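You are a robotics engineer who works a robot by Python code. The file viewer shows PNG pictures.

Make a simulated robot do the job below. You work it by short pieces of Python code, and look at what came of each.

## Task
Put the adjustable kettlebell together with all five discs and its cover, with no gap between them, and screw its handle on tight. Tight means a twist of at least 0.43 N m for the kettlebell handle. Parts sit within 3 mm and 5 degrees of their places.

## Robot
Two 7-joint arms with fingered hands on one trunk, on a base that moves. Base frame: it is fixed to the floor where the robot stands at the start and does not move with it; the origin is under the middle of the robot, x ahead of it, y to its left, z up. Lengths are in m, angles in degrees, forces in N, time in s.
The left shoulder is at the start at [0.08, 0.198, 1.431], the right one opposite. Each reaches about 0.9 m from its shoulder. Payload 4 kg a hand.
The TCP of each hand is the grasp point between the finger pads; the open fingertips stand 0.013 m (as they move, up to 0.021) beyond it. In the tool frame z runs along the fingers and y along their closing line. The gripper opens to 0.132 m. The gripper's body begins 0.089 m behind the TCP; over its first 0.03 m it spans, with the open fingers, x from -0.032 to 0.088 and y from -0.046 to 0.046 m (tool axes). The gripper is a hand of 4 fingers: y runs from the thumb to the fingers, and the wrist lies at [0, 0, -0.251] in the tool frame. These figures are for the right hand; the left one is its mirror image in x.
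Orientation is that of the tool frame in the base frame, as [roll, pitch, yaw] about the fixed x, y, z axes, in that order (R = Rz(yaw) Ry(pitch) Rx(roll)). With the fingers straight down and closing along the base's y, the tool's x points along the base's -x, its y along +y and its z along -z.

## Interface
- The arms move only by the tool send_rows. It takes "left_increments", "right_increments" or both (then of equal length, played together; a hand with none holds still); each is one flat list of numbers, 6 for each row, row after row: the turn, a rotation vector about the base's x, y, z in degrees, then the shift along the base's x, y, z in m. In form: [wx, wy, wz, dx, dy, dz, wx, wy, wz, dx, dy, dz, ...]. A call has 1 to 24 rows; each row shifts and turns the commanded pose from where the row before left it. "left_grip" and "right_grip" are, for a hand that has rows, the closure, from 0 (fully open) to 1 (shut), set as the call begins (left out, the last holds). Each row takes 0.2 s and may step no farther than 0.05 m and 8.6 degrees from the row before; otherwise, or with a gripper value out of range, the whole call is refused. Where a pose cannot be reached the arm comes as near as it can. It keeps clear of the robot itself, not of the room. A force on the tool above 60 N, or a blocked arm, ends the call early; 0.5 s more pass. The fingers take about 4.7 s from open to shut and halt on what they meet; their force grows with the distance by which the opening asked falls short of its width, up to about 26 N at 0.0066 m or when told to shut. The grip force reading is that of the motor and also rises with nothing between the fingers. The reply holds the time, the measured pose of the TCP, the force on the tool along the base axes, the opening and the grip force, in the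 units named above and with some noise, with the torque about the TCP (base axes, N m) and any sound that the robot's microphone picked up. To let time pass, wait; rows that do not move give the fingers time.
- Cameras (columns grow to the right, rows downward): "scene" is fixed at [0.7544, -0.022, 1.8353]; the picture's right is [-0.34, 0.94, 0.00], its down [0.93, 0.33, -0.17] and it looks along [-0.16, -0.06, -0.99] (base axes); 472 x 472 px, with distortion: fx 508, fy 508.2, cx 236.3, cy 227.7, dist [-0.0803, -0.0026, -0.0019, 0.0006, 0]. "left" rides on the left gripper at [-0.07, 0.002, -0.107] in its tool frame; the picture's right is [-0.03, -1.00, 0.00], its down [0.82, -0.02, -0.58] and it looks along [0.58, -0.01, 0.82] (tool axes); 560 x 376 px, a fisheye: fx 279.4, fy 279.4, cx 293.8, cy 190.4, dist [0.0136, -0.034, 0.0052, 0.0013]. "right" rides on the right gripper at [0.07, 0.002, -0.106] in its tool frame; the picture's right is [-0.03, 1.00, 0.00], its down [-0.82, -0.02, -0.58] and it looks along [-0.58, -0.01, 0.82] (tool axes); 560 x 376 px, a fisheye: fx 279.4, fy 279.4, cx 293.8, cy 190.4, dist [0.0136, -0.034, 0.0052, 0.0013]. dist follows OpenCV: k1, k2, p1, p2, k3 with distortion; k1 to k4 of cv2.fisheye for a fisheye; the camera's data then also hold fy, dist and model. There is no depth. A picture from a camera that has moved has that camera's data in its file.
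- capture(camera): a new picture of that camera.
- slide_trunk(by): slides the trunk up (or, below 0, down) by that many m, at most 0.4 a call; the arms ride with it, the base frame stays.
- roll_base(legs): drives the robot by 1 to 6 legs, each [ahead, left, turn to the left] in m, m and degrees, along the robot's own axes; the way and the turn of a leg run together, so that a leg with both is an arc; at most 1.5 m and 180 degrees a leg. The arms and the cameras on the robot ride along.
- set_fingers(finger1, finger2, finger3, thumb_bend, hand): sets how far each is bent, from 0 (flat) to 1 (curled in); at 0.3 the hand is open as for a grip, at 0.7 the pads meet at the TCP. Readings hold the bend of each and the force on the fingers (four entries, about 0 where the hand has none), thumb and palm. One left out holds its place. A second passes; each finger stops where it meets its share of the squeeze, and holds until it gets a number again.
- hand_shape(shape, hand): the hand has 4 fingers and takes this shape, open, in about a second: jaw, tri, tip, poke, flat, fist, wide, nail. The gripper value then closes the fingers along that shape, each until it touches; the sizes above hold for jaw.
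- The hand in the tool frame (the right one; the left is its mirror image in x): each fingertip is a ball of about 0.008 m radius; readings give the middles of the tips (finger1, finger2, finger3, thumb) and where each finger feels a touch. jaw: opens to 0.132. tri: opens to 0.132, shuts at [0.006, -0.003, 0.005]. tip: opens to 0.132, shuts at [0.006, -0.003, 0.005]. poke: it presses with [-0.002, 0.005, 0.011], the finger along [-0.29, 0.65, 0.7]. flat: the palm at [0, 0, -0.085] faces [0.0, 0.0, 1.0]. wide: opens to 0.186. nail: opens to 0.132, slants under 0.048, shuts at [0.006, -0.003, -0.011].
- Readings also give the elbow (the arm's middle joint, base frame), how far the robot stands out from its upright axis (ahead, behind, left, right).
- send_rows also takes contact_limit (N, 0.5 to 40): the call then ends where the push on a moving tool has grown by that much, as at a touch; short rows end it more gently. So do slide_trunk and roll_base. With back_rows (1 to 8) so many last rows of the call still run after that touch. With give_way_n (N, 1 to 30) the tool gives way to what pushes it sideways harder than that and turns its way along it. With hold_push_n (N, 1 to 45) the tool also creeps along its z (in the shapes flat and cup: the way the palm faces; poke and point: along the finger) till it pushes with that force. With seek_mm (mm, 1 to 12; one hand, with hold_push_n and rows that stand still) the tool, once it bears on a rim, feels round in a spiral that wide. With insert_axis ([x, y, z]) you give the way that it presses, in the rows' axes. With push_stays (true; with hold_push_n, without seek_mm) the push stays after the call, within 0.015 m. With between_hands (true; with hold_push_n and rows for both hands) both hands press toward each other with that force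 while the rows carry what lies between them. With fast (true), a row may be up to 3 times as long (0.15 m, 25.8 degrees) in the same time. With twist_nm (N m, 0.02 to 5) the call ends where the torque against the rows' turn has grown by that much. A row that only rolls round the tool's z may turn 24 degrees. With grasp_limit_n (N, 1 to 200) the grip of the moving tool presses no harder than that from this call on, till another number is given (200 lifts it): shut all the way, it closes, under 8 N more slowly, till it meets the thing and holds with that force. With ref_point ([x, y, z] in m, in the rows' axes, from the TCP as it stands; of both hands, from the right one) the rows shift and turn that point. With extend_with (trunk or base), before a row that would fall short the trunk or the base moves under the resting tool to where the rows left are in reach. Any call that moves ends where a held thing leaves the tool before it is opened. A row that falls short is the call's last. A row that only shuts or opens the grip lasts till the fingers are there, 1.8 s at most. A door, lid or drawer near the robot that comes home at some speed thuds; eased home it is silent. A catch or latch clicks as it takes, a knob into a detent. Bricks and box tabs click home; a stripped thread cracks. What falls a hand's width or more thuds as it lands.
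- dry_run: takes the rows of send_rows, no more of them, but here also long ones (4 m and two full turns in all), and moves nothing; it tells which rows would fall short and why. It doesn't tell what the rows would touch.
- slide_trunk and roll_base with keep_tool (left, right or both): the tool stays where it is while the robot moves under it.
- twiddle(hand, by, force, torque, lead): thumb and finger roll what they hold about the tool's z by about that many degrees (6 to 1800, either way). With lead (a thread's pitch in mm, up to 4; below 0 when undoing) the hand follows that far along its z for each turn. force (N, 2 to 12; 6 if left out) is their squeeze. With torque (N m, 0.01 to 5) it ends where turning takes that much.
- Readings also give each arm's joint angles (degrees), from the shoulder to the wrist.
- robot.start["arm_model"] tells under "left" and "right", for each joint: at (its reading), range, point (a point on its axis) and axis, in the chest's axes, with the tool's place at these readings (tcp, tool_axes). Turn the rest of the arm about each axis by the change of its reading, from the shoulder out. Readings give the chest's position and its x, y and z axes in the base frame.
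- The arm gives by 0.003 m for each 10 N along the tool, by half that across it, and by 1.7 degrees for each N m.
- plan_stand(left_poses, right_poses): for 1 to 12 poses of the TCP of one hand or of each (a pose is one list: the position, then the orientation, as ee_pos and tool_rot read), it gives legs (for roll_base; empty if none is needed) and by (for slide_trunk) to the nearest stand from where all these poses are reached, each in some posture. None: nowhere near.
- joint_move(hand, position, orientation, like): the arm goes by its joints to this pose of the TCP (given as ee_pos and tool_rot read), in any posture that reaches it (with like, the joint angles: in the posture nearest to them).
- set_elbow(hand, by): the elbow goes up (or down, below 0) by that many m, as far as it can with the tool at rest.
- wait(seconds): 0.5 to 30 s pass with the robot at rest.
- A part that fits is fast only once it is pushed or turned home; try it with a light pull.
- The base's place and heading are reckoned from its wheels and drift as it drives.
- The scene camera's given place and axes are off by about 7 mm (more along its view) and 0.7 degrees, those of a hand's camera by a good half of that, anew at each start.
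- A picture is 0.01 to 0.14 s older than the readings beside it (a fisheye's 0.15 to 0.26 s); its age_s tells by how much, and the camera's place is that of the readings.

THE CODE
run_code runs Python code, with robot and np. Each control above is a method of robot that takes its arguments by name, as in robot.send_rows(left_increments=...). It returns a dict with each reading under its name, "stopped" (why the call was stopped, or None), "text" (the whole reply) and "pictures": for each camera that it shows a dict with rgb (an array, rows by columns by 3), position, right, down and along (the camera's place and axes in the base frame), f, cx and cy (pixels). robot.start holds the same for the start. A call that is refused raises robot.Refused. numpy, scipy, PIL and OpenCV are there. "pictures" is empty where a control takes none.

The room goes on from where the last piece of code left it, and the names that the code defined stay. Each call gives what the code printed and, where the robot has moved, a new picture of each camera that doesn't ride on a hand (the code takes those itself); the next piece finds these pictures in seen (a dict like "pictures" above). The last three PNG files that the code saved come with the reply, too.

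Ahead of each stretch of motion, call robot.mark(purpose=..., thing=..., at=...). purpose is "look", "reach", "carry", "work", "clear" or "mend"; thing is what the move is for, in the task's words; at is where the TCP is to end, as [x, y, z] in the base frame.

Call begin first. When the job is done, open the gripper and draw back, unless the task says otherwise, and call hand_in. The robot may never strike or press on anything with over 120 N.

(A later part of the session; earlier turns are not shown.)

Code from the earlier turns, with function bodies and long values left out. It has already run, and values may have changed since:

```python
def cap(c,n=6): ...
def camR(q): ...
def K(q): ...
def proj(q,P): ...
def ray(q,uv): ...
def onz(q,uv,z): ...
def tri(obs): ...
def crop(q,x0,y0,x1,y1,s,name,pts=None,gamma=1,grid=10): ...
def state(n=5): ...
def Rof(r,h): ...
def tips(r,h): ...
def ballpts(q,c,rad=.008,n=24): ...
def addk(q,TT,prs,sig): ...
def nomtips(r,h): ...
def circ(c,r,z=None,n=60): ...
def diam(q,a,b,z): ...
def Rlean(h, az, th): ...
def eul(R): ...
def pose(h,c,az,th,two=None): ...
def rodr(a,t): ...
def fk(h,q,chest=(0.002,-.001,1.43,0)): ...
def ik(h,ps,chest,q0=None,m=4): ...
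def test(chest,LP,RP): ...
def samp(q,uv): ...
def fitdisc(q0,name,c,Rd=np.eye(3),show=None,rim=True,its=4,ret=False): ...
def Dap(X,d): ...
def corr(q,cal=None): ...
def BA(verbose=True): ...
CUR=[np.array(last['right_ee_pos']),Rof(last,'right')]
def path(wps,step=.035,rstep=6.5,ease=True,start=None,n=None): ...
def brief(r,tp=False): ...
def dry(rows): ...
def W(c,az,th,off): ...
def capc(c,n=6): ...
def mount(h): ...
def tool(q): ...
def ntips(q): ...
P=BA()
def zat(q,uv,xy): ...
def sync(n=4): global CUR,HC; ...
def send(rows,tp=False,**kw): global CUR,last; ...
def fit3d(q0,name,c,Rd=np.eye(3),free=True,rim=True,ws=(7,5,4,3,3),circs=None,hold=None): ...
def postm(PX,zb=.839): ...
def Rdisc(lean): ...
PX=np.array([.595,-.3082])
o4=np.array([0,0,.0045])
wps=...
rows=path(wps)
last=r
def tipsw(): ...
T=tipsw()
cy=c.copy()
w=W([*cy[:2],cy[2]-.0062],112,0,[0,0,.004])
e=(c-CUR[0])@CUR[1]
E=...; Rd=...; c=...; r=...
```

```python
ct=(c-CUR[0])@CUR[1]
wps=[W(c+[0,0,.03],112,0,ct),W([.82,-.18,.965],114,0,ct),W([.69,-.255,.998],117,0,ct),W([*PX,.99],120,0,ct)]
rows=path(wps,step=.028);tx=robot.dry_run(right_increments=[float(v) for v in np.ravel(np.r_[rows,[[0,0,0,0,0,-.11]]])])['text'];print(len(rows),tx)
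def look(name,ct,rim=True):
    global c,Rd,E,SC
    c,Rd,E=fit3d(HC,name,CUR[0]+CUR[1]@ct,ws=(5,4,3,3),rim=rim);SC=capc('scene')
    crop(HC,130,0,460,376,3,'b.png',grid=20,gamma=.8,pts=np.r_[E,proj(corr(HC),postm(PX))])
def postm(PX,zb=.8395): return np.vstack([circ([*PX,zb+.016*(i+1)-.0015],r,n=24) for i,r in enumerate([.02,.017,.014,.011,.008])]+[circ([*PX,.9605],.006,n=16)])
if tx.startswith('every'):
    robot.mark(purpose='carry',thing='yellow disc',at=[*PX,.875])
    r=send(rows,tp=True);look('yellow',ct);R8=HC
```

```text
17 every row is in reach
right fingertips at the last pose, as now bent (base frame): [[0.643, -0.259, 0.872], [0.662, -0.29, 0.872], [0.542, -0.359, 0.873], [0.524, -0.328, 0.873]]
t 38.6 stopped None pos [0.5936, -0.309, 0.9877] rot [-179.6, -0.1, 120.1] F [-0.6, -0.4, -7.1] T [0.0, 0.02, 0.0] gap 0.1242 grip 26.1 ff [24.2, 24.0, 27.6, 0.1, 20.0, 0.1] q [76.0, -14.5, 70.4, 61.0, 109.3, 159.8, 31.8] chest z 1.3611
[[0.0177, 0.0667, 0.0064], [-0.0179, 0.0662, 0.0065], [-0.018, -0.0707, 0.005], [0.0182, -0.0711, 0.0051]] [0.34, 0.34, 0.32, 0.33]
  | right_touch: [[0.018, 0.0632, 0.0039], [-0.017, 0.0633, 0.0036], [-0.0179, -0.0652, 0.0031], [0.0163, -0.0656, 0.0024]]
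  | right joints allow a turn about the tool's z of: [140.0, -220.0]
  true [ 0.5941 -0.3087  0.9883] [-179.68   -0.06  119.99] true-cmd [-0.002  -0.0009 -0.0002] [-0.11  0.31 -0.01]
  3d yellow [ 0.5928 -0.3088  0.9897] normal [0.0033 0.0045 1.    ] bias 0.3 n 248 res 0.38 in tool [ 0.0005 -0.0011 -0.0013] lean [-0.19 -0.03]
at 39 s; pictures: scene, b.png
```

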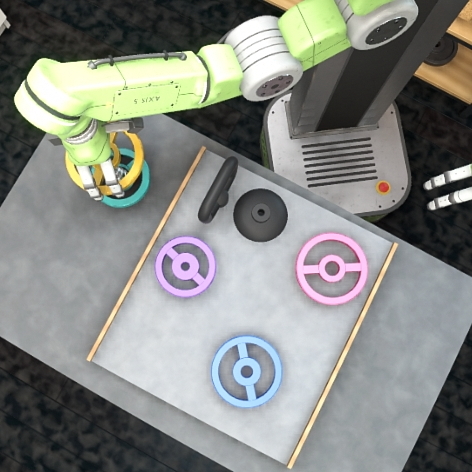

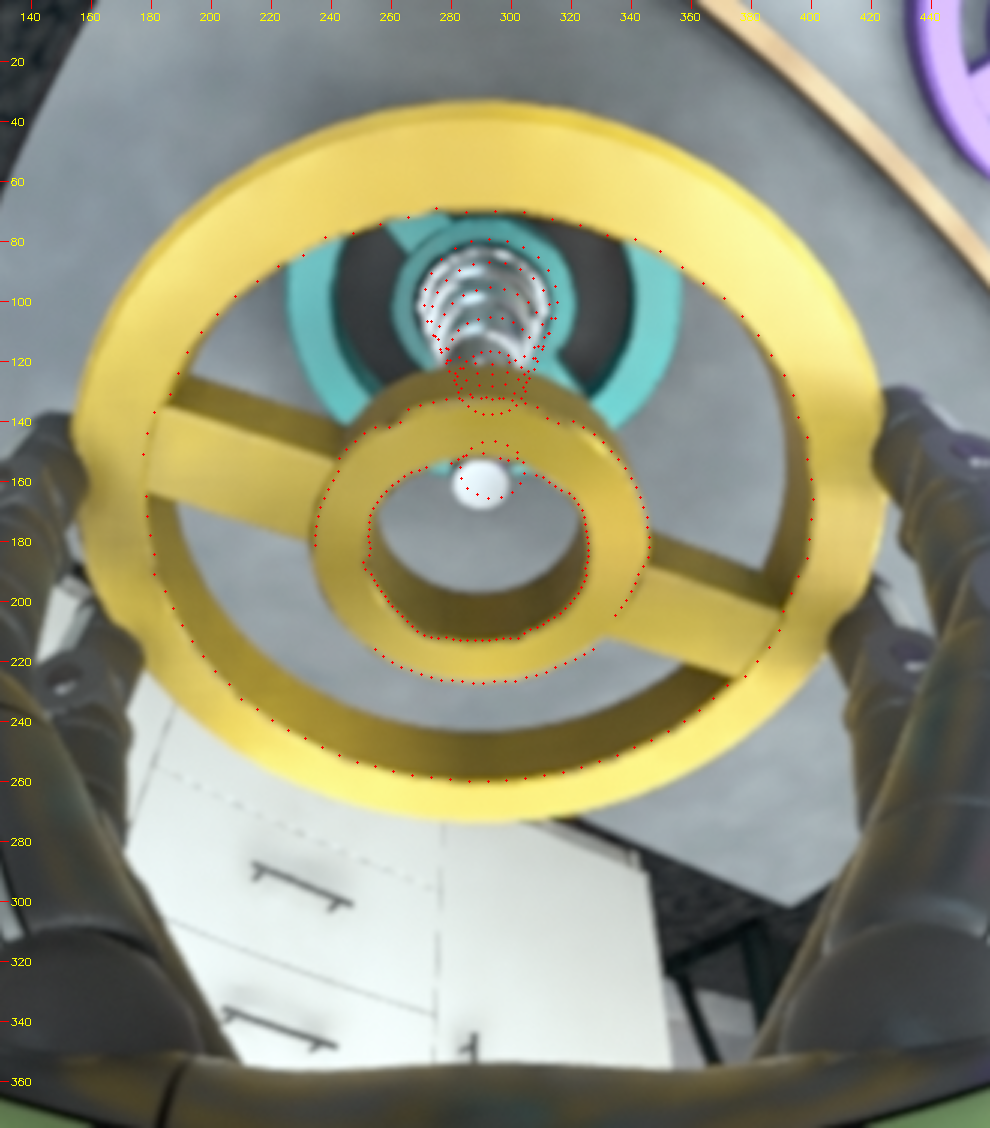

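```python
pt_=onz(corr(HC),(290,160.3),.9625)[0];pb=onz(corr(HC),(291,101.5),.856)[0];print(pt_,pb,c)
PX=(pt_[:2]*2+pb[:2])/3
ct=(c-CUR[0])@CUR[1]
r=send(path([W([*PX,.965],120,0,ct),W([*PX,.894],120,0,ct)],step=.016));look('yellow',ct);R9=HC
```

```text
[ 0.594  -0.3104  0.9625] [ 0.5934 -0.3093  0.856 ] [ 0.5928 -0.3088  0.9897]
t 40.5 stopped None pos [0.595, -0.3096, 0.8929] rot [180.0, -0.2, 119.9] F [1.0, -0.2, -8.0] T [0.0, 0.01, 0.0] gap 0.1242 grip 25.8 ff [24.4, 24.0, 27.7, 0.1, 20.1, 0.0] q [76.1, -11.0, 51.5, 66.4, 129.0, 136.1, 51.2] chest z 1.361
  | right_touch: [[0.0183, 0.0634, 0.0048], [-0.0173, 0.0635, 0.0039], [-0.0186, -0.0662, 0.0032], [0.017, -0.0663, 0.0019]]
  | right joints allow a turn about the tool's z of: [130.0, -240.0]
  true [ 0.5966 -0.31    0.8927] [179.92  -0.13 120.08] true-cmd [ 0.0016 -0.0001  0.0001] [ 0.15 -0.    0.08]
  3d yellow [ 0.5953 -0.3102  0.8946] normal [ 0.0015 -0.0064  1.    ] bias 0.65 n 216 res 0.39 in tool [ 0.0005 -0.0013 -0.0019] lean [ 0.23 -0.03]
at 40 s; pictures: scene, b.png
```

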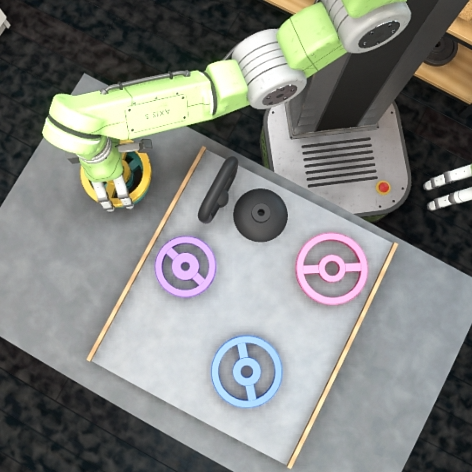

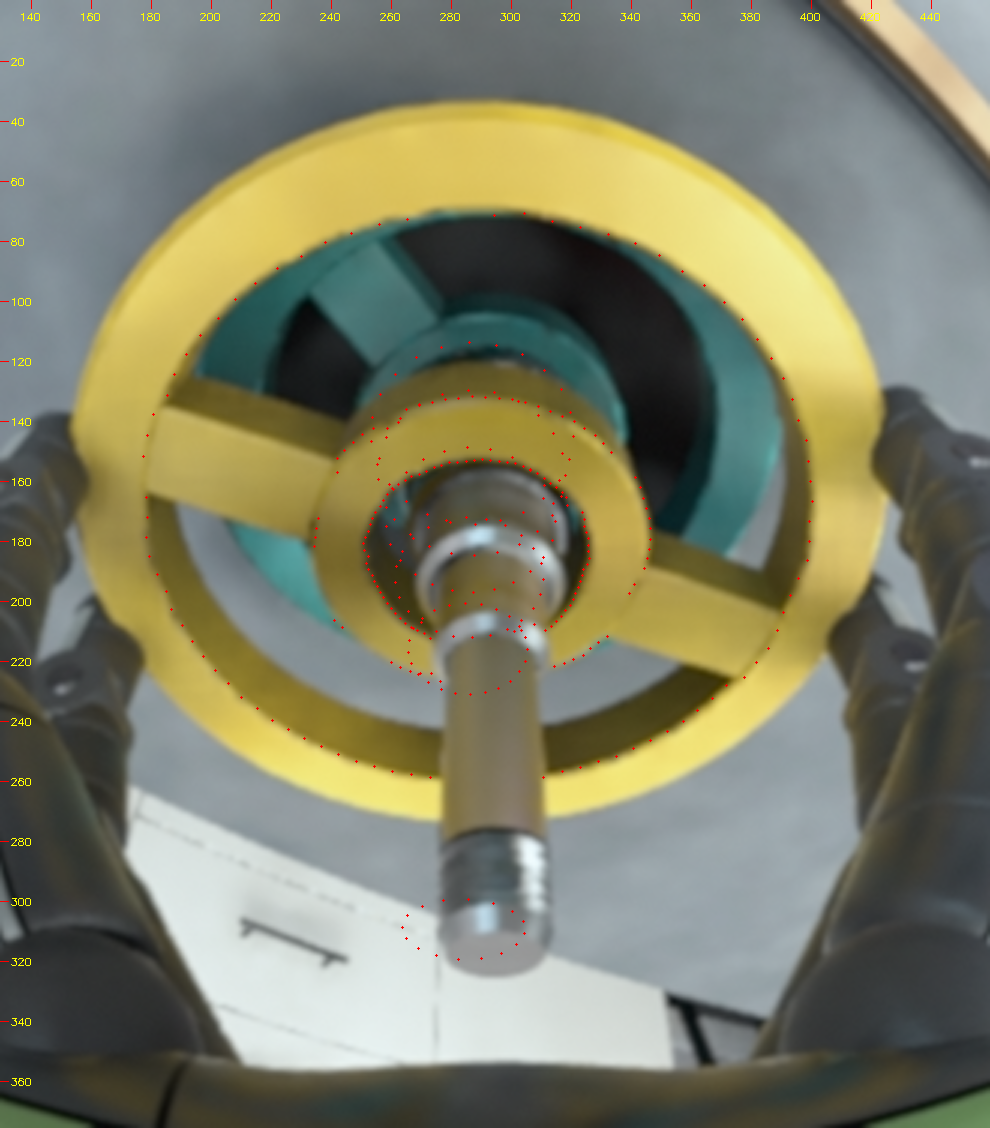

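```python
q=corr(HC)
for uv,z in [((293.7,193),.9025),((293.7,218.5),.9185),((294.7,316.8),.9625)]: x=onz(q,uv,z)[0];print(x,(x-CUR[0])@CUR[1])
PX=onz(q,(294.7,316.8),.9625)[0][:2]
crop(HC,220,90,370,340,5,'b.png',grid=10,gamma=.8,pts=proj(q,np.r_[postm(PX),circ([*PX,.8566],.0267),circ([*PX,.8566],.046)]))
```

```text
[ 0.5966 -0.308   0.9025] [ 0.0018  0.001  -0.0098]
[ 0.597  -0.3091  0.9185] [ 0.0007  0.0008 -0.0258]
[ 0.5968 -0.3092  0.9625] [ 0.0008  0.0007 -0.0698]
at 40 s; pictures: b.png
```

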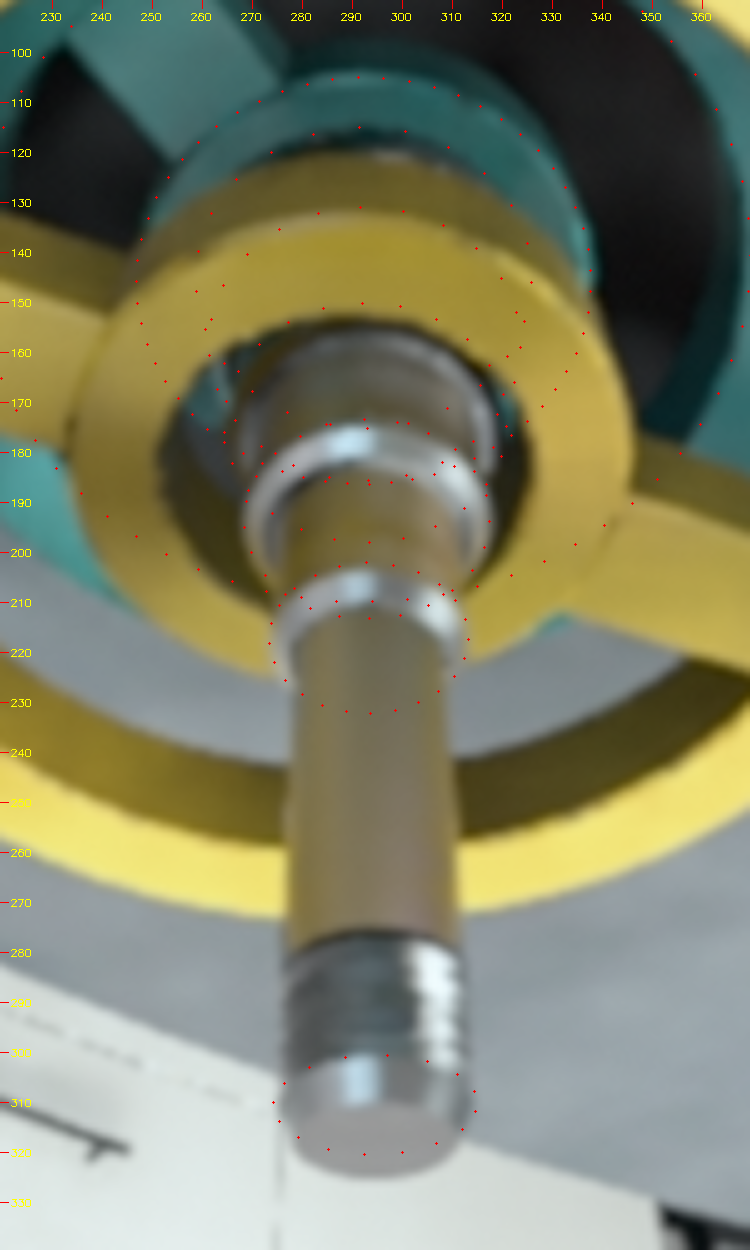

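```python
d=CUR[1]@np.array([.0003,.0019,0])
rows=[[0,0,0,*(d*.6+[0,0,-.002])],[0,0,0,*(d*.4+[0,0,-.002])]]+[[0,0,0,0,0,-.003]]*3+[[0,0,0,0,0,-.0015]]*4
r=send(rows,contact_limit=3,tp=True);look('yellow',ct)
```

```text
t 42.1 stopped stopped in row 6 (right hand): the force on the tool changed by as much as was asked; the commanded pose now lies on the row's line, as far along as the tool got pos [0.5972, -0.3091, 0.8834] rot [180.0, -0.2, 119.9] F [1.0, -0.6, -7.3] T [-0.02, 0.01, 0.0] gap 0.1242 grip 26.4 ff [24.5, 24.4, 28.0, 0.1, 20.5, 0.0] q [75.9, -10.2, 49.4, 66.5, 130.5, 133.9, 52.9] chest z 1.361
[[0.0177, 0.0667, 0.0064], [-0.0179, 0.0662, 0.0065], [-0.018, -0.0707, 0.005], [0.0182, -0.0711, 0.0051]] [0.34, 0.34, 0.32, 0.33]
  | right_touch: [[0.0176, 0.0638, 0.0039], [-0.017, 0.0633, 0.0039], [-0.0186, -0.0654, 0.0023], [0.0173, -0.0661, 0.0024]]
  | right joints allow a turn about the tool's z of: [130.0, -240.0]
  | stopped in row 6 (right hand): the force on the tool changed by as much as was asked; the commanded pose now lies on the row's line, as far along as the tool got
  true [ 0.5976 -0.3083  0.8838] [179.99  -0.13 119.96] true-cmd [-0.0005  0.0006  0.0101] [-0.03  0.06 -0.12]
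  3d yellow [ 0.5963 -0.3084  0.8856] normal [ 0.0038 -0.004   1.    ] bias 0.67 n 226 res 0.33 in tool [ 0.0005 -0.0012 -0.0018] lean [0.17 0.08]
at 42 s; pictures: scene, b.png
```

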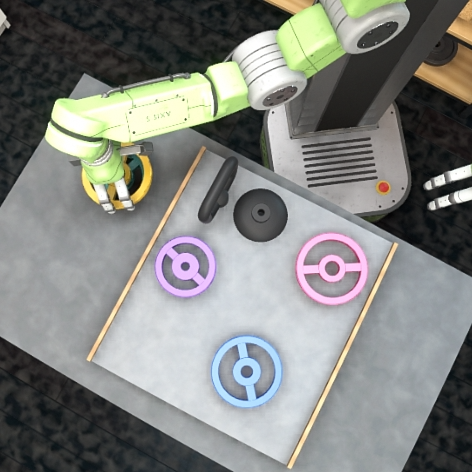

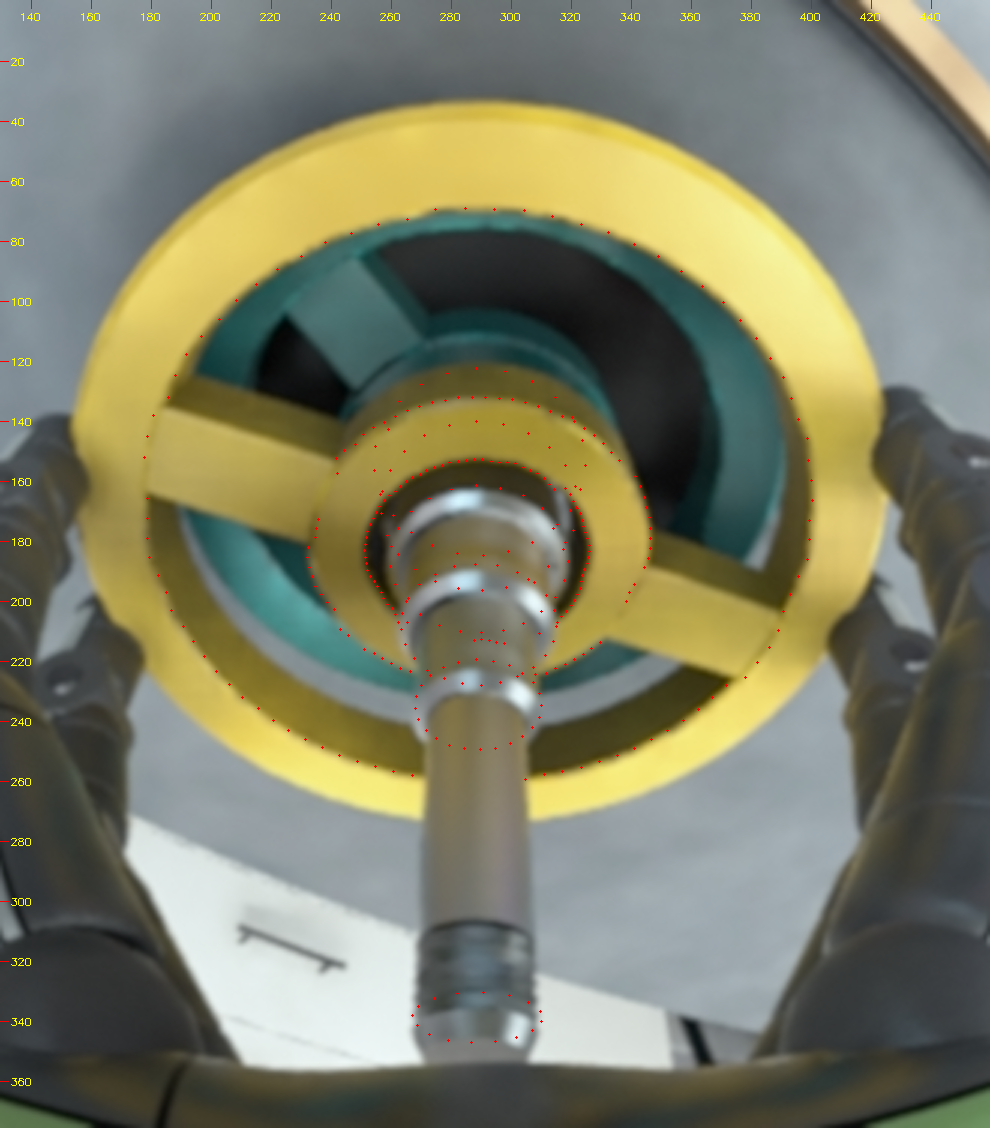

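```python
q=corr(HC)
for uv,z in [((288.5,182),.8865),((288.5,208),.9025),((288.5,238.5),.9185),((288.5,349),.9625)]: x=onz(q,uv,z)[0];print(x,(x-CUR[0])@CUR[1])
fit3d(HC,'teal',[*PX,.8566],free=False,ws=(3,2,2),circs=[(.0267,1),(.046,-1)])
crop(HC,225,95,355,255,8,'b.png',grid=10,gamma=.6)
crop(SC,65,115,175,225,8,'a.png',gamma=.8)
```

```text
[ 0.5949 -0.3064  0.8865] [ 0.003  -0.0013 -0.0027]
[ 0.5962 -0.3085  0.9025] [ 0.0005 -0.0013 -0.0187]
[ 0.5973 -0.3104  0.9185] [-0.0016 -0.0013 -0.0347]
[ 0.598  -0.3116  0.9625] [-0.0029 -0.0012 -0.0787]
  3d teal [ 0.5962 -0.3087  0.8573] normal [0. 0. 1.] bias 0.78 n 89 res 0.3 in tool [ 0.0002 -0.0014  0.0266] lean [-0.13  0.01]
at 42 s; pictures: b.png, a.png
```

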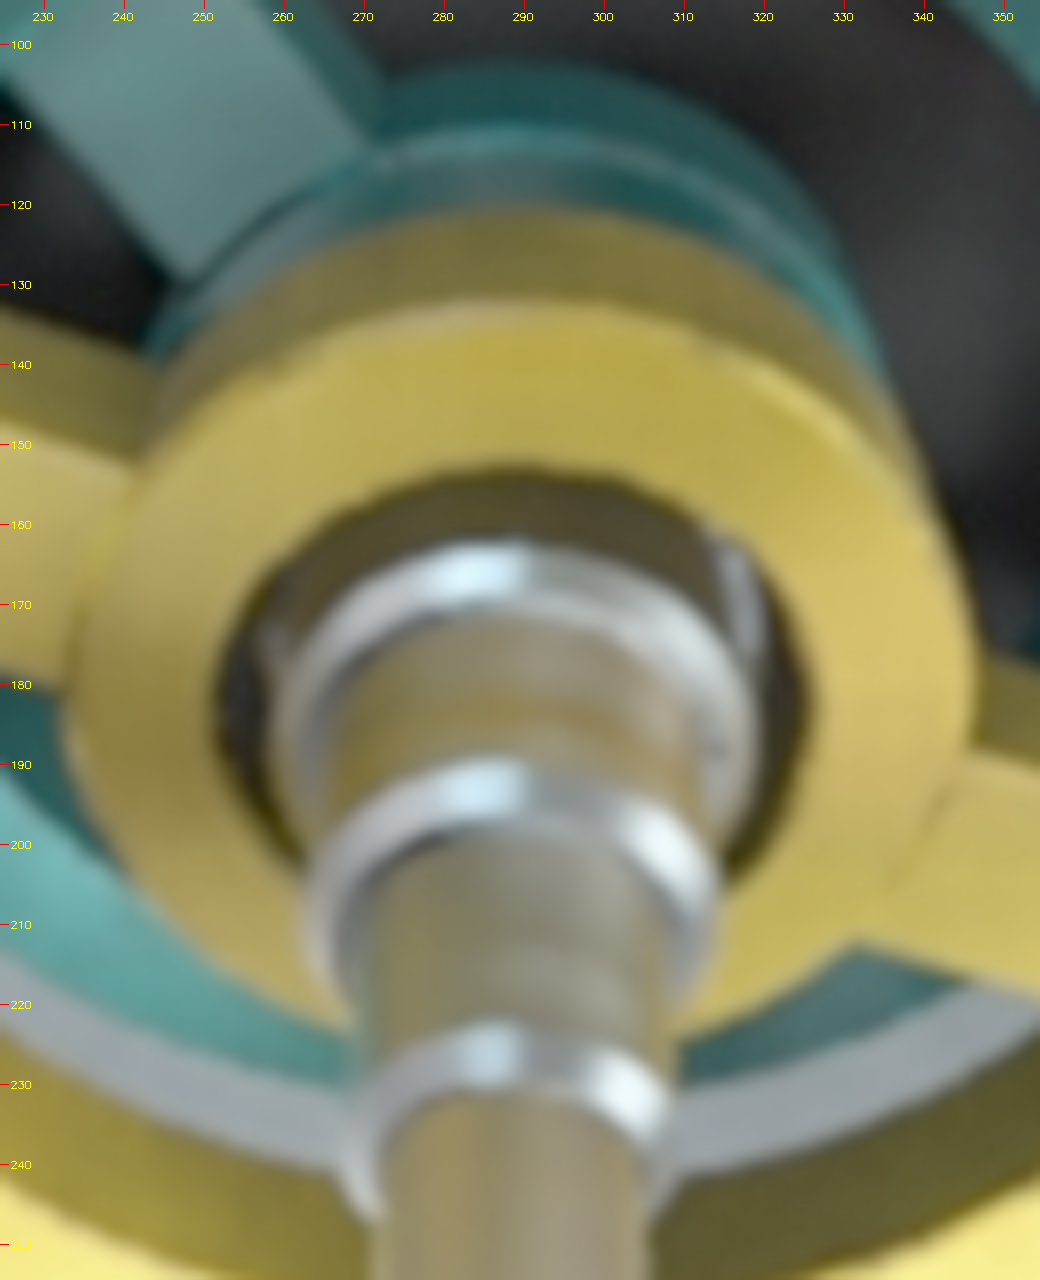

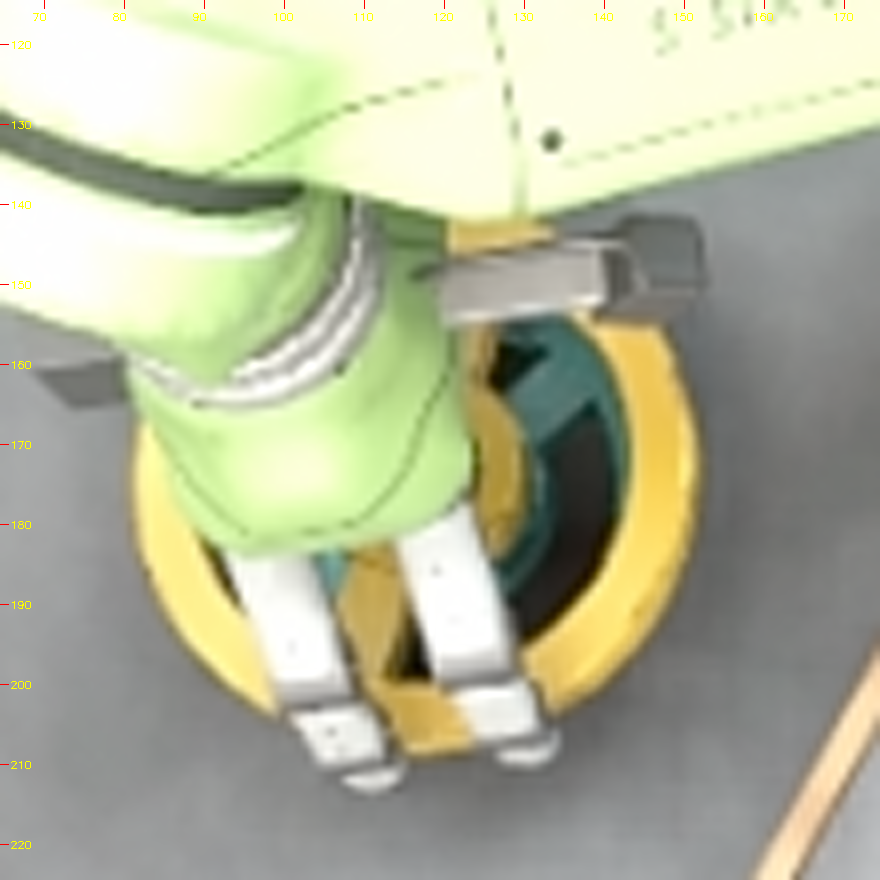

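```python
d=CUR[1]@np.array([-.0003,-.0001,0])
r=send([[0,0,0,*(d+[0,0,-.0015])]]+[[0,0,0,0,0,-.0015]]*4,contact_limit=6,tp=False);look('yellow',ct)
_=fit3d(HC,'teal',[*PX,.8566],free=False,ws=(4,2,2),circs=[(.0267,1),(.046,-1)])
```

```text
t 43.6 stopped None pos [0.5978, -0.3083, 0.8758] rot [180.0, -0.2, 119.9] F [0.1, -0.5, -7.5] T [-0.01, -0.02, -0.01] gap 0.1242 grip 26.1 ff [24.5, 24.2, 28.7, 0.0, 20.5, 0.1] q [75.8, -9.8, 47.8, 66.6, 131.7, 132.2, 54.1] chest z 1.361
  | right_touch: [[0.0182, 0.0635, 0.0032], [-0.0167, 0.063, 0.0038], [-0.0173, -0.0658, 0.0026], [0.0165, -0.066, 0.002]]
  | right joints allow a turn about the tool's z of: [120.0, -240.0]
  true [ 0.597  -0.3092  0.8762] [-180.     -0.13  119.93] true-cmd [-0.0006 -0.0006 -0.0001] [-0.01  0.   -0.03]
  3d yellow [ 0.5958 -0.3094  0.8779] normal [0.0009 0.0028 1.    ] bias 0.68 n 221 res 0.27 in tool [ 0.0004 -0.0012 -0.0016] lean [-0.24  0.12]
  3d teal [ 0.5965 -0.3098  0.8561] normal [-0.  0.  1.] bias 0.03 n 82 res 0.48 in tool [-0.0003 -0.0007  0.0201] lean [-0.13 -0.  ]
at 44 s; pictures: scene, b.png
```

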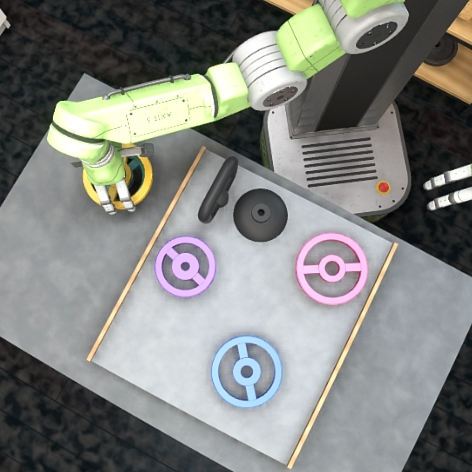

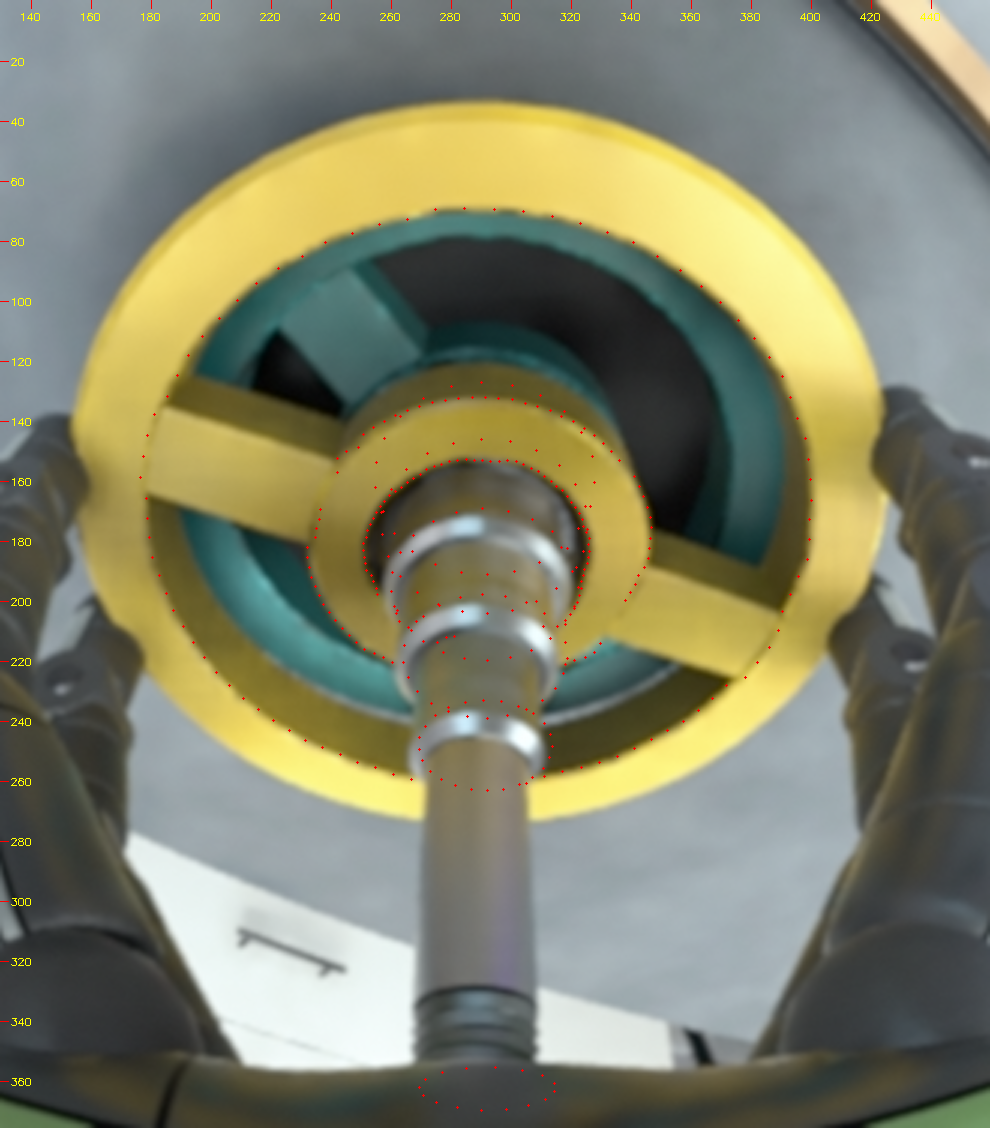

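```python
r=send([[0,0,0,0,0,-.0015]]*5,contact_limit=7,tp=False);look('yellow',ct)
```

```text
t 45.6 stopped stopped in row 5 (right hand): the force on the tool changed by as much as was asked; the commanded pose now lies on the row's line, as far along as the tool got pos [0.5967, -0.3084, 0.8724] rot [-179.9, -0.2, 119.9] F [0.6, -0.4, -4.6] T [0.04, 0.01, 0.06] gap 0.1242 grip 26.8 ff [24.2, 24.7, 28.3, 0.0, 20.5, 3.7] q [75.9, -9.5, 47.1, 66.6, 132.2, 131.4, 54.6] chest z 1.3609
  | right_touch: [[0.0183, 0.0634, 0.0043], [-0.0176, 0.0626, 0.0042], [-0.0181, -0.0664, 0.0028], [0.0163, -0.0654, 0.0022]]
  | right joints allow a turn about the tool's z of: [120.0, -240.0]
  | stopped in row 5 (right hand): the force on the tool changed by as much as was asked; the commanded pose now lies on the row's line, as far along as the tool got
  true [ 0.5969 -0.3096  0.8724] [-179.96   -0.14  119.89] true-cmd [-0.0001 -0.0004  0.0037] [-0.01  0.04 -0.04]
  3d yellow [ 0.5958 -0.3098  0.8738] normal [0.0043 0.0029 1.    ] bias 0.48 n 225 res 0.37 in tool [ 0.0004 -0.0011 -0.0014] lean [-0.16  0.26]
at 46 s; pictures: scene, b.png
```

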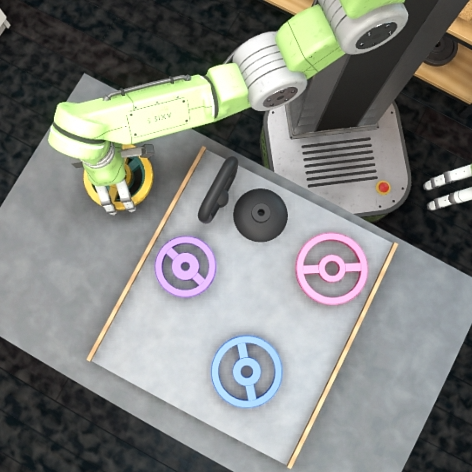

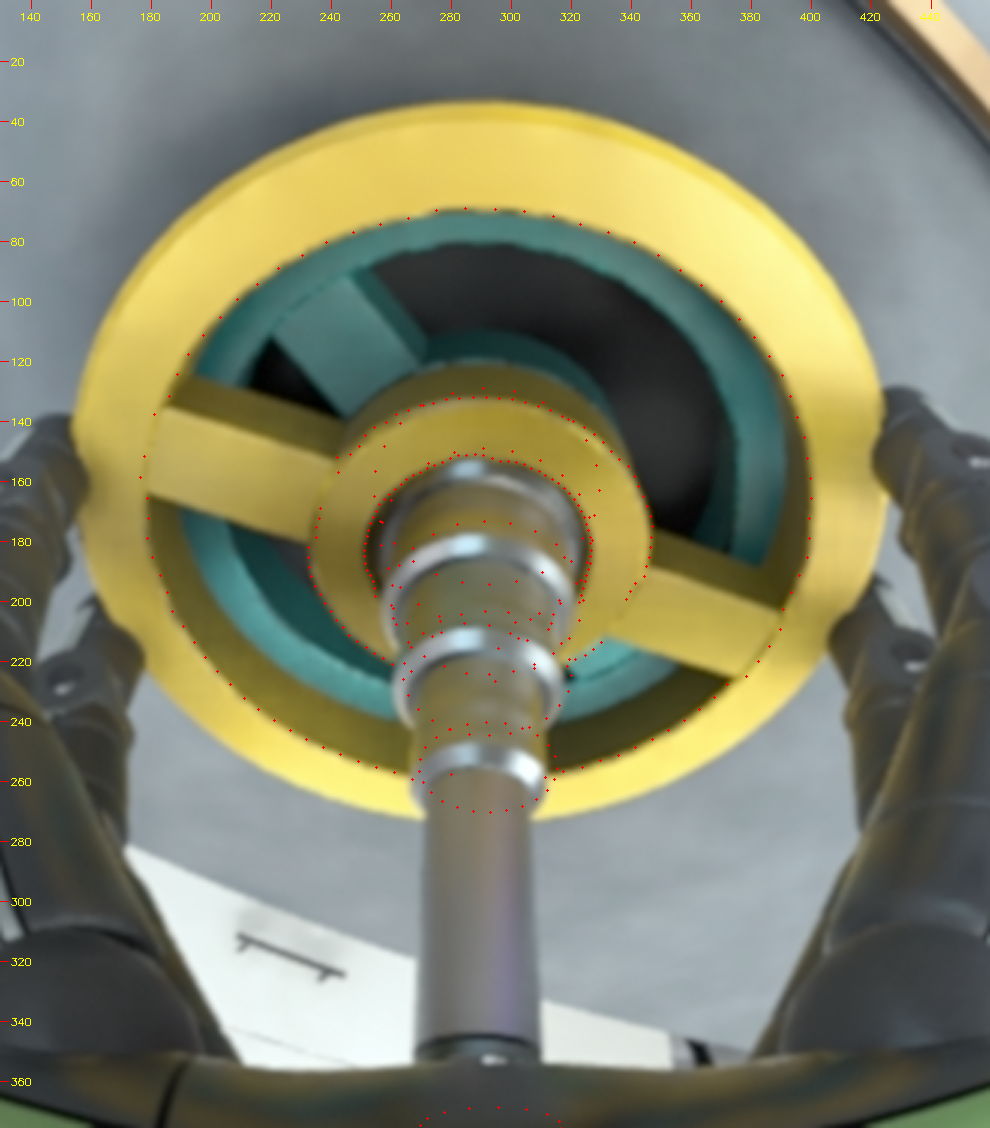

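```python
PX=c[:2].copy()
def ok(rows):
    tx=robot.dry_run(right_increments=[float(v) for v in np.ravel(rows)])['text'];print(len(rows),tx.split('\nright fingertips')[0]);return tx.startswith('every')
robot.mark(purpose='clear',thing='yellow disc',at=[*CUR[0][:2],.985])
r=send(np.zeros((1,6)),right_grip=.19,tp=True)
c,Rd,E=fit3d(HC,'yellow',c,ws=(4,3,3))
crop(HC,130,0,460,376,3,'a.png',grid=20,gamma=.8)
o0=np.zeros(3)
wps=[W([*CUR[0][:2],.945],120,0,o0),W([.625,-.275,.988],120,0,o0),W([.69,-.10,.985],120,0,o0),W([.64,.09,.94],120,0,o0),W([*P['pink'][:2],.89],120,0,o0)]
rows=path(wps)
if ok(np.r_[rows,[[0,0,0,0,0,-.047]]]) and last['right_finger_gap']>.14:
    robot.mark(purpose='reach',thing='pink disc',at=[*P['pink'][:2],.844])
    r=send(rows)
    c,Rd,E=fit3d(HC,'pink',P['pink'],free=False)
    T=tipsw();T[:,2]=.839
    crop(HC,0,0,560,376,2,'b.png',grid=20,gamma=.8,pts=np.vstack([E]+[proj(corr(HC),circ(t,.008,n=16)) for t in T]))
```

```text
t 47.2 stopped None pos [0.596, -0.31, 0.8721] rot [-179.9, -0.2, 119.9] F [0.4, -0.3, 1.9] T [0.02, 0.03, 0.03] gap 0.1502 grip 0.1 ff [0.1, 0.0, 0.0, 0.0, 0.0, 1.8] q [75.9, -9.3, 47.0, 66.4, 132.1, 131.4, 54.6] chest z 1.3613
[[0.0188, 0.0835, 0.001], [-0.0177, 0.0827, 0.0005], [-0.0185, -0.083, -0.0009], [0.0183, -0.0832, 0.0005]] [0.21, 0.22, 0.22, 0.18]
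  | left_mean force: [-0.1, -0.14, 0.12]
  | right_mean force: [0.54, -0.18, -0.06]
  | right joints allow a turn about the tool's z of: [120.0, -240.0]
  true [ 0.5983 -0.3079  0.8719] [-179.97   -0.11  119.98] true-cmd [ 0.0013  0.0017 -0.0006] [-0.03 -0.02  0.09]
  3d yellow [ 0.5972 -0.308   0.8726] normal [ 0.0001 -0.002   1.    ] bias 0.53 n 224 res 0.44 in tool [ 0.0004 -0.001  -0.0008] lean [-0.   -0.08]
21 every row is in reach
t 52.2 stopped None pos [0.6118, 0.1482, 0.8905] rot [-180.0, 0.2, 119.9] F [-0.2, -0.1, 0.0] T [0.01, 0.02, 0.03] gap 0.1502 grip 0.1 ff [0.0, 0.0, 0.0, 0.1, 0.0, 0.1] q [0.2, -14.0, 28.7, 100.3, 115.0, 153.5, 113.3] chest z 1.3608
  | right joints allow a turn about the tool's z of: [60.0, -310.0]
  true [0.6126 0.148  0.8897] [179.9    0.21 119.93] true-cmd [-0.0014 -0.0017 -0.0003] [-0.13 -0.2  -0.07]
  3d pink [0.6154 0.147  0.8446] normal [-0. -0.  1.] bias 0.3 n 260 res 0.22 in tool [-0.0021  0.0018  0.0451] lean [0.21 0.1 ]
at 52 s; pictures: scene, a.png, b.png
```

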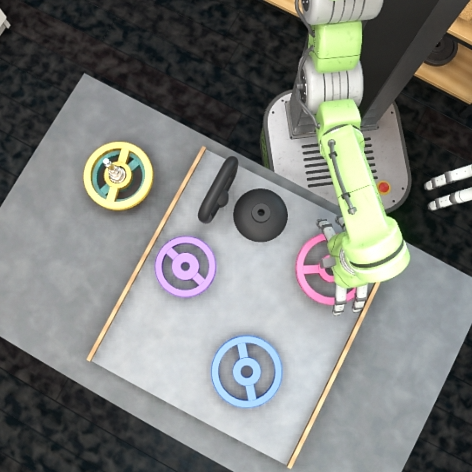

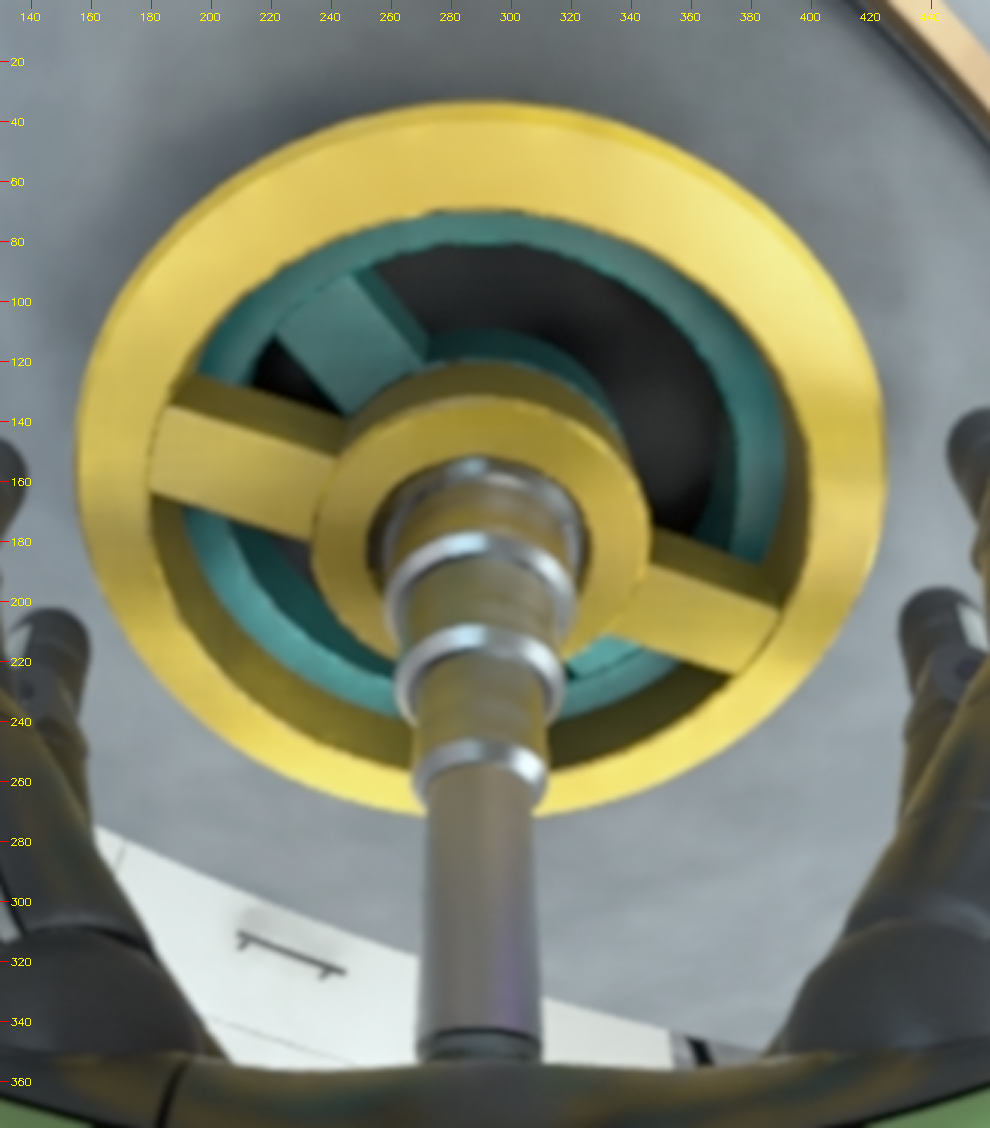

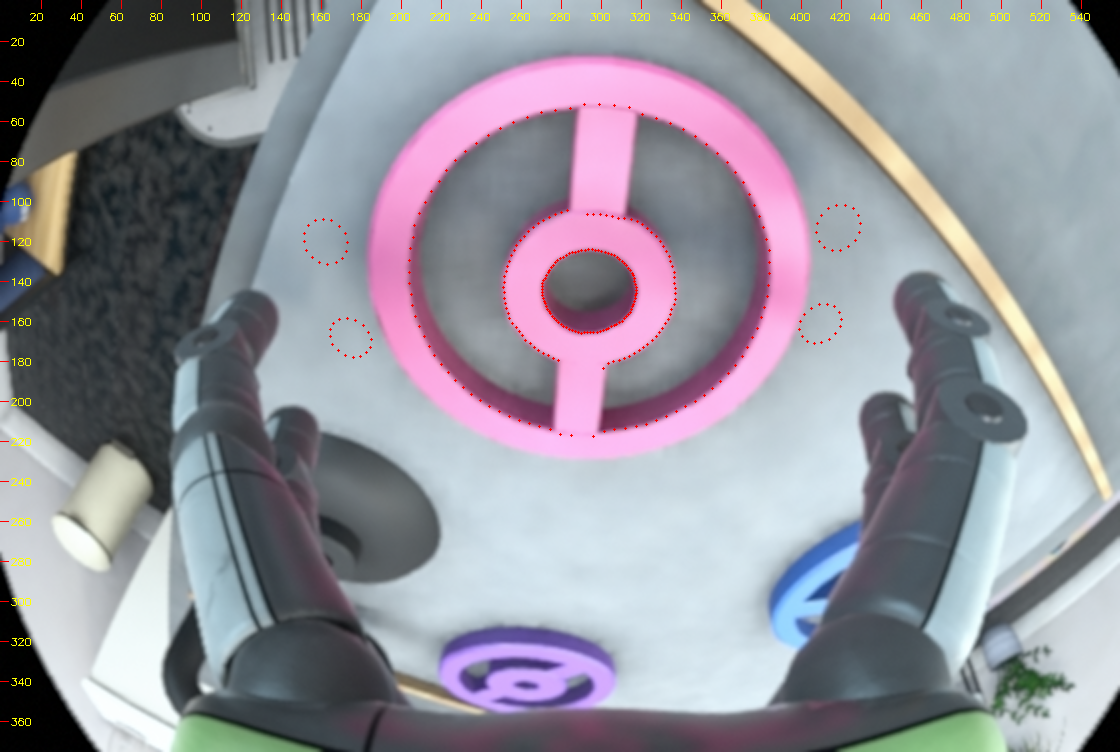

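```python
PX=np.array([.5958,-.3089])
def pick(name,az,grip):
    global c,Rd,E,ct
    c0=c.copy();w=W([*c0[:2],c0[2]-.0058],az,0,[0,0,.004])
    r=send(path([[w[0]+[0,0,.02],w[1]],w],step=.012),contact_limit=6)
    c,Rd,E=fit3d(HC,name,c0,free=False);e=(c-CUR[0])@CUR[1]
    good=(not r['stopped']) and abs(e[0])<.003 and abs(e[1])<.003 and -.0045<e[2]<0.0005
    if good:
        r=send(np.zeros((1,6)),right_grip=grip,tp=True);c,Rd,E=fit3d(HC,name,CUR[0]+CUR[1]@e);ct=(c-CUR[0])@CUR[1]
        good=min(np.array(r['right_finger forces'])[[0,1,2,4]])>8
    crop(HC,0,0,560,376,2,'a.png',grid=20,gamma=.8,pts=E);return good
if pick('pink',120,.6):
    wps=[W(c+[0,0,.035],120,0,ct),W([.655,.06,.965],120,0,ct),W([.69,-.09,.99],120,0,ct),W([.64,-.24,.995],120,0,ct),W([*PX,.988],120,0,ct)]
    rows=path(wps,step=.03)
    if ok(rows):
        robot.mark(purpose='carry',thing='pink disc',at=[*PX,.887])
        r=send(rows);look('pink',ct)
```

```text
t 54.5 stopped None pos [0.6152, 0.1491, 0.8426] rot [-180.0, 0.2, 119.9] F [0.3, 0.2, 0.3] T [0.01, -0.02, -0.03] gap 0.1502 grip 0.1 ff [0.0, 0.0, 0.1, 0.1, 0.0, 0.1] q [0.5, -9.6, 17.4, 100.3, 127.2, 138.2, 125.2] chest z 1.3608
  | right joints allow a turn about the tool's z of: [50.0, -310.0]
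  true [0.6169 0.1488 0.8432] [179.94   0.12 119.97] true-cmd [0.0015 0.0018 0.0005] [-0.07 -0.11 -0.03]
  3d pink [0.6162 0.1494 0.8427] normal [-0. -0.  1.] bias 0.42 n 255 res 0.26 in tool [ 0.0009 -0.0003  0.0006] lean [0.12 0.06]
at 55 s; pictures: scene, a.png
```

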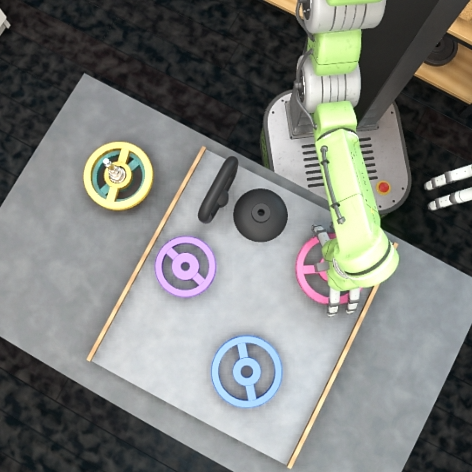

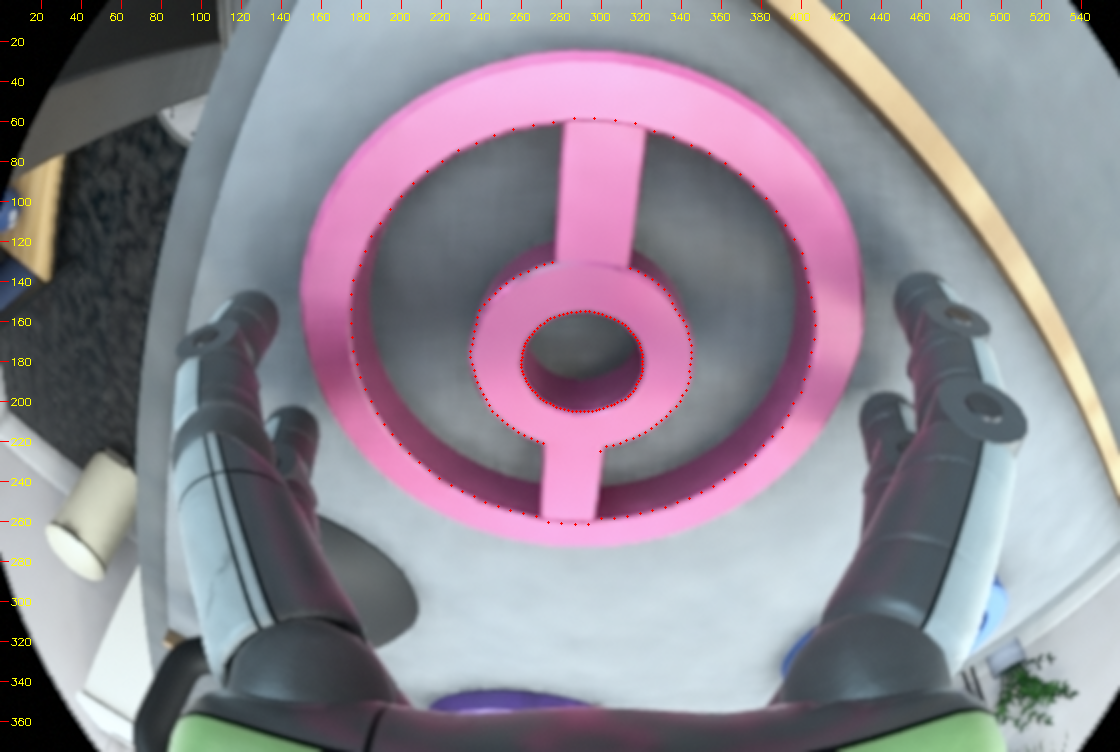

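```python
def grip(name,g):
    global c,Rd,E,ct
    e=(c-CUR[0])@CUR[1];d=CUR[1]@(e-[0,0,-.0014]);d[2]=np.clip(d[2],-.003,0)
    r=send([[0,0,0,*d],[0]*6],right_grip=g,tp=True);c,Rd,E=fit3d(HC,name,CUR[0]+CUR[1]@[0,0,-.0014]);ct=(c-CUR[0])@CUR[1]
    crop(HC,0,0,560,376,2,'a.png',grid=20,gamma=.8,pts=E)
    return min(np.array(r['right_finger forces'])[[0,1,2,4]])>8
if grip('pink',.6):
    wps=[W(c+[0,0,.035],120,0,ct),W([.655,.06,.965],120,0,ct),W([.69,-.09,.99],120,0,ct),W([.64,-.24,.995],120,0,ct),W([*PX,.988],120,0,ct)]
    rows=path(wps,step=.03)
    if ok(rows):
        robot.mark(purpose='carry',thing='pink disc',at=[*PX,.887])
        r=send(rows);look('pink',ct)
```

```text
t 55.4 stopped None pos [0.6165, 0.1485, 0.84] rot [179.9, 0.2, 119.8] F [2.1, 0.4, 1.6] T [0.05, -0.08, -0.1] gap 0.1304 grip 26.5 ff [9.2, 9.0, 9.4, 0.0, 6.8, 0.1] q [0.3, -9.4, 17.1, 100.2, 127.7, 137.6, 125.9] chest z 1.3609
[[0.018, 0.0724, 0.0042], [-0.0181, 0.0713, 0.0052], [-0.0185, -0.0771, 0.0028], [0.0181, -0.0759, 0.003]] [0.31, 0.32, 0.28, 0.31]
  | right_touch: [[0.0177, 0.0665, 0.0006], [-0.0168, 0.0666, 0.0008], [-0.0184, -0.071, -0.0018], [0.0168, -0.0701, -0.002]]
  | right joints allow a turn about the tool's z of: [50.0, -310.0]
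  true [0.6164 0.1485 0.8413] [179.91   0.19 119.88] true-cmd [ 0.0002 -0.0009  0.0001] [-0.05 -0.06 -0.09]
  3d pink [0.6163 0.1484 0.846 ] normal [-0.0077 -0.0034  1.    ] bias 0.46 n 254 res 0.22 in tool [ 0.     -0.0001 -0.0047] lean [ 0.14 -0.4 ]
at 55 s; pictures: scene, a.png
```

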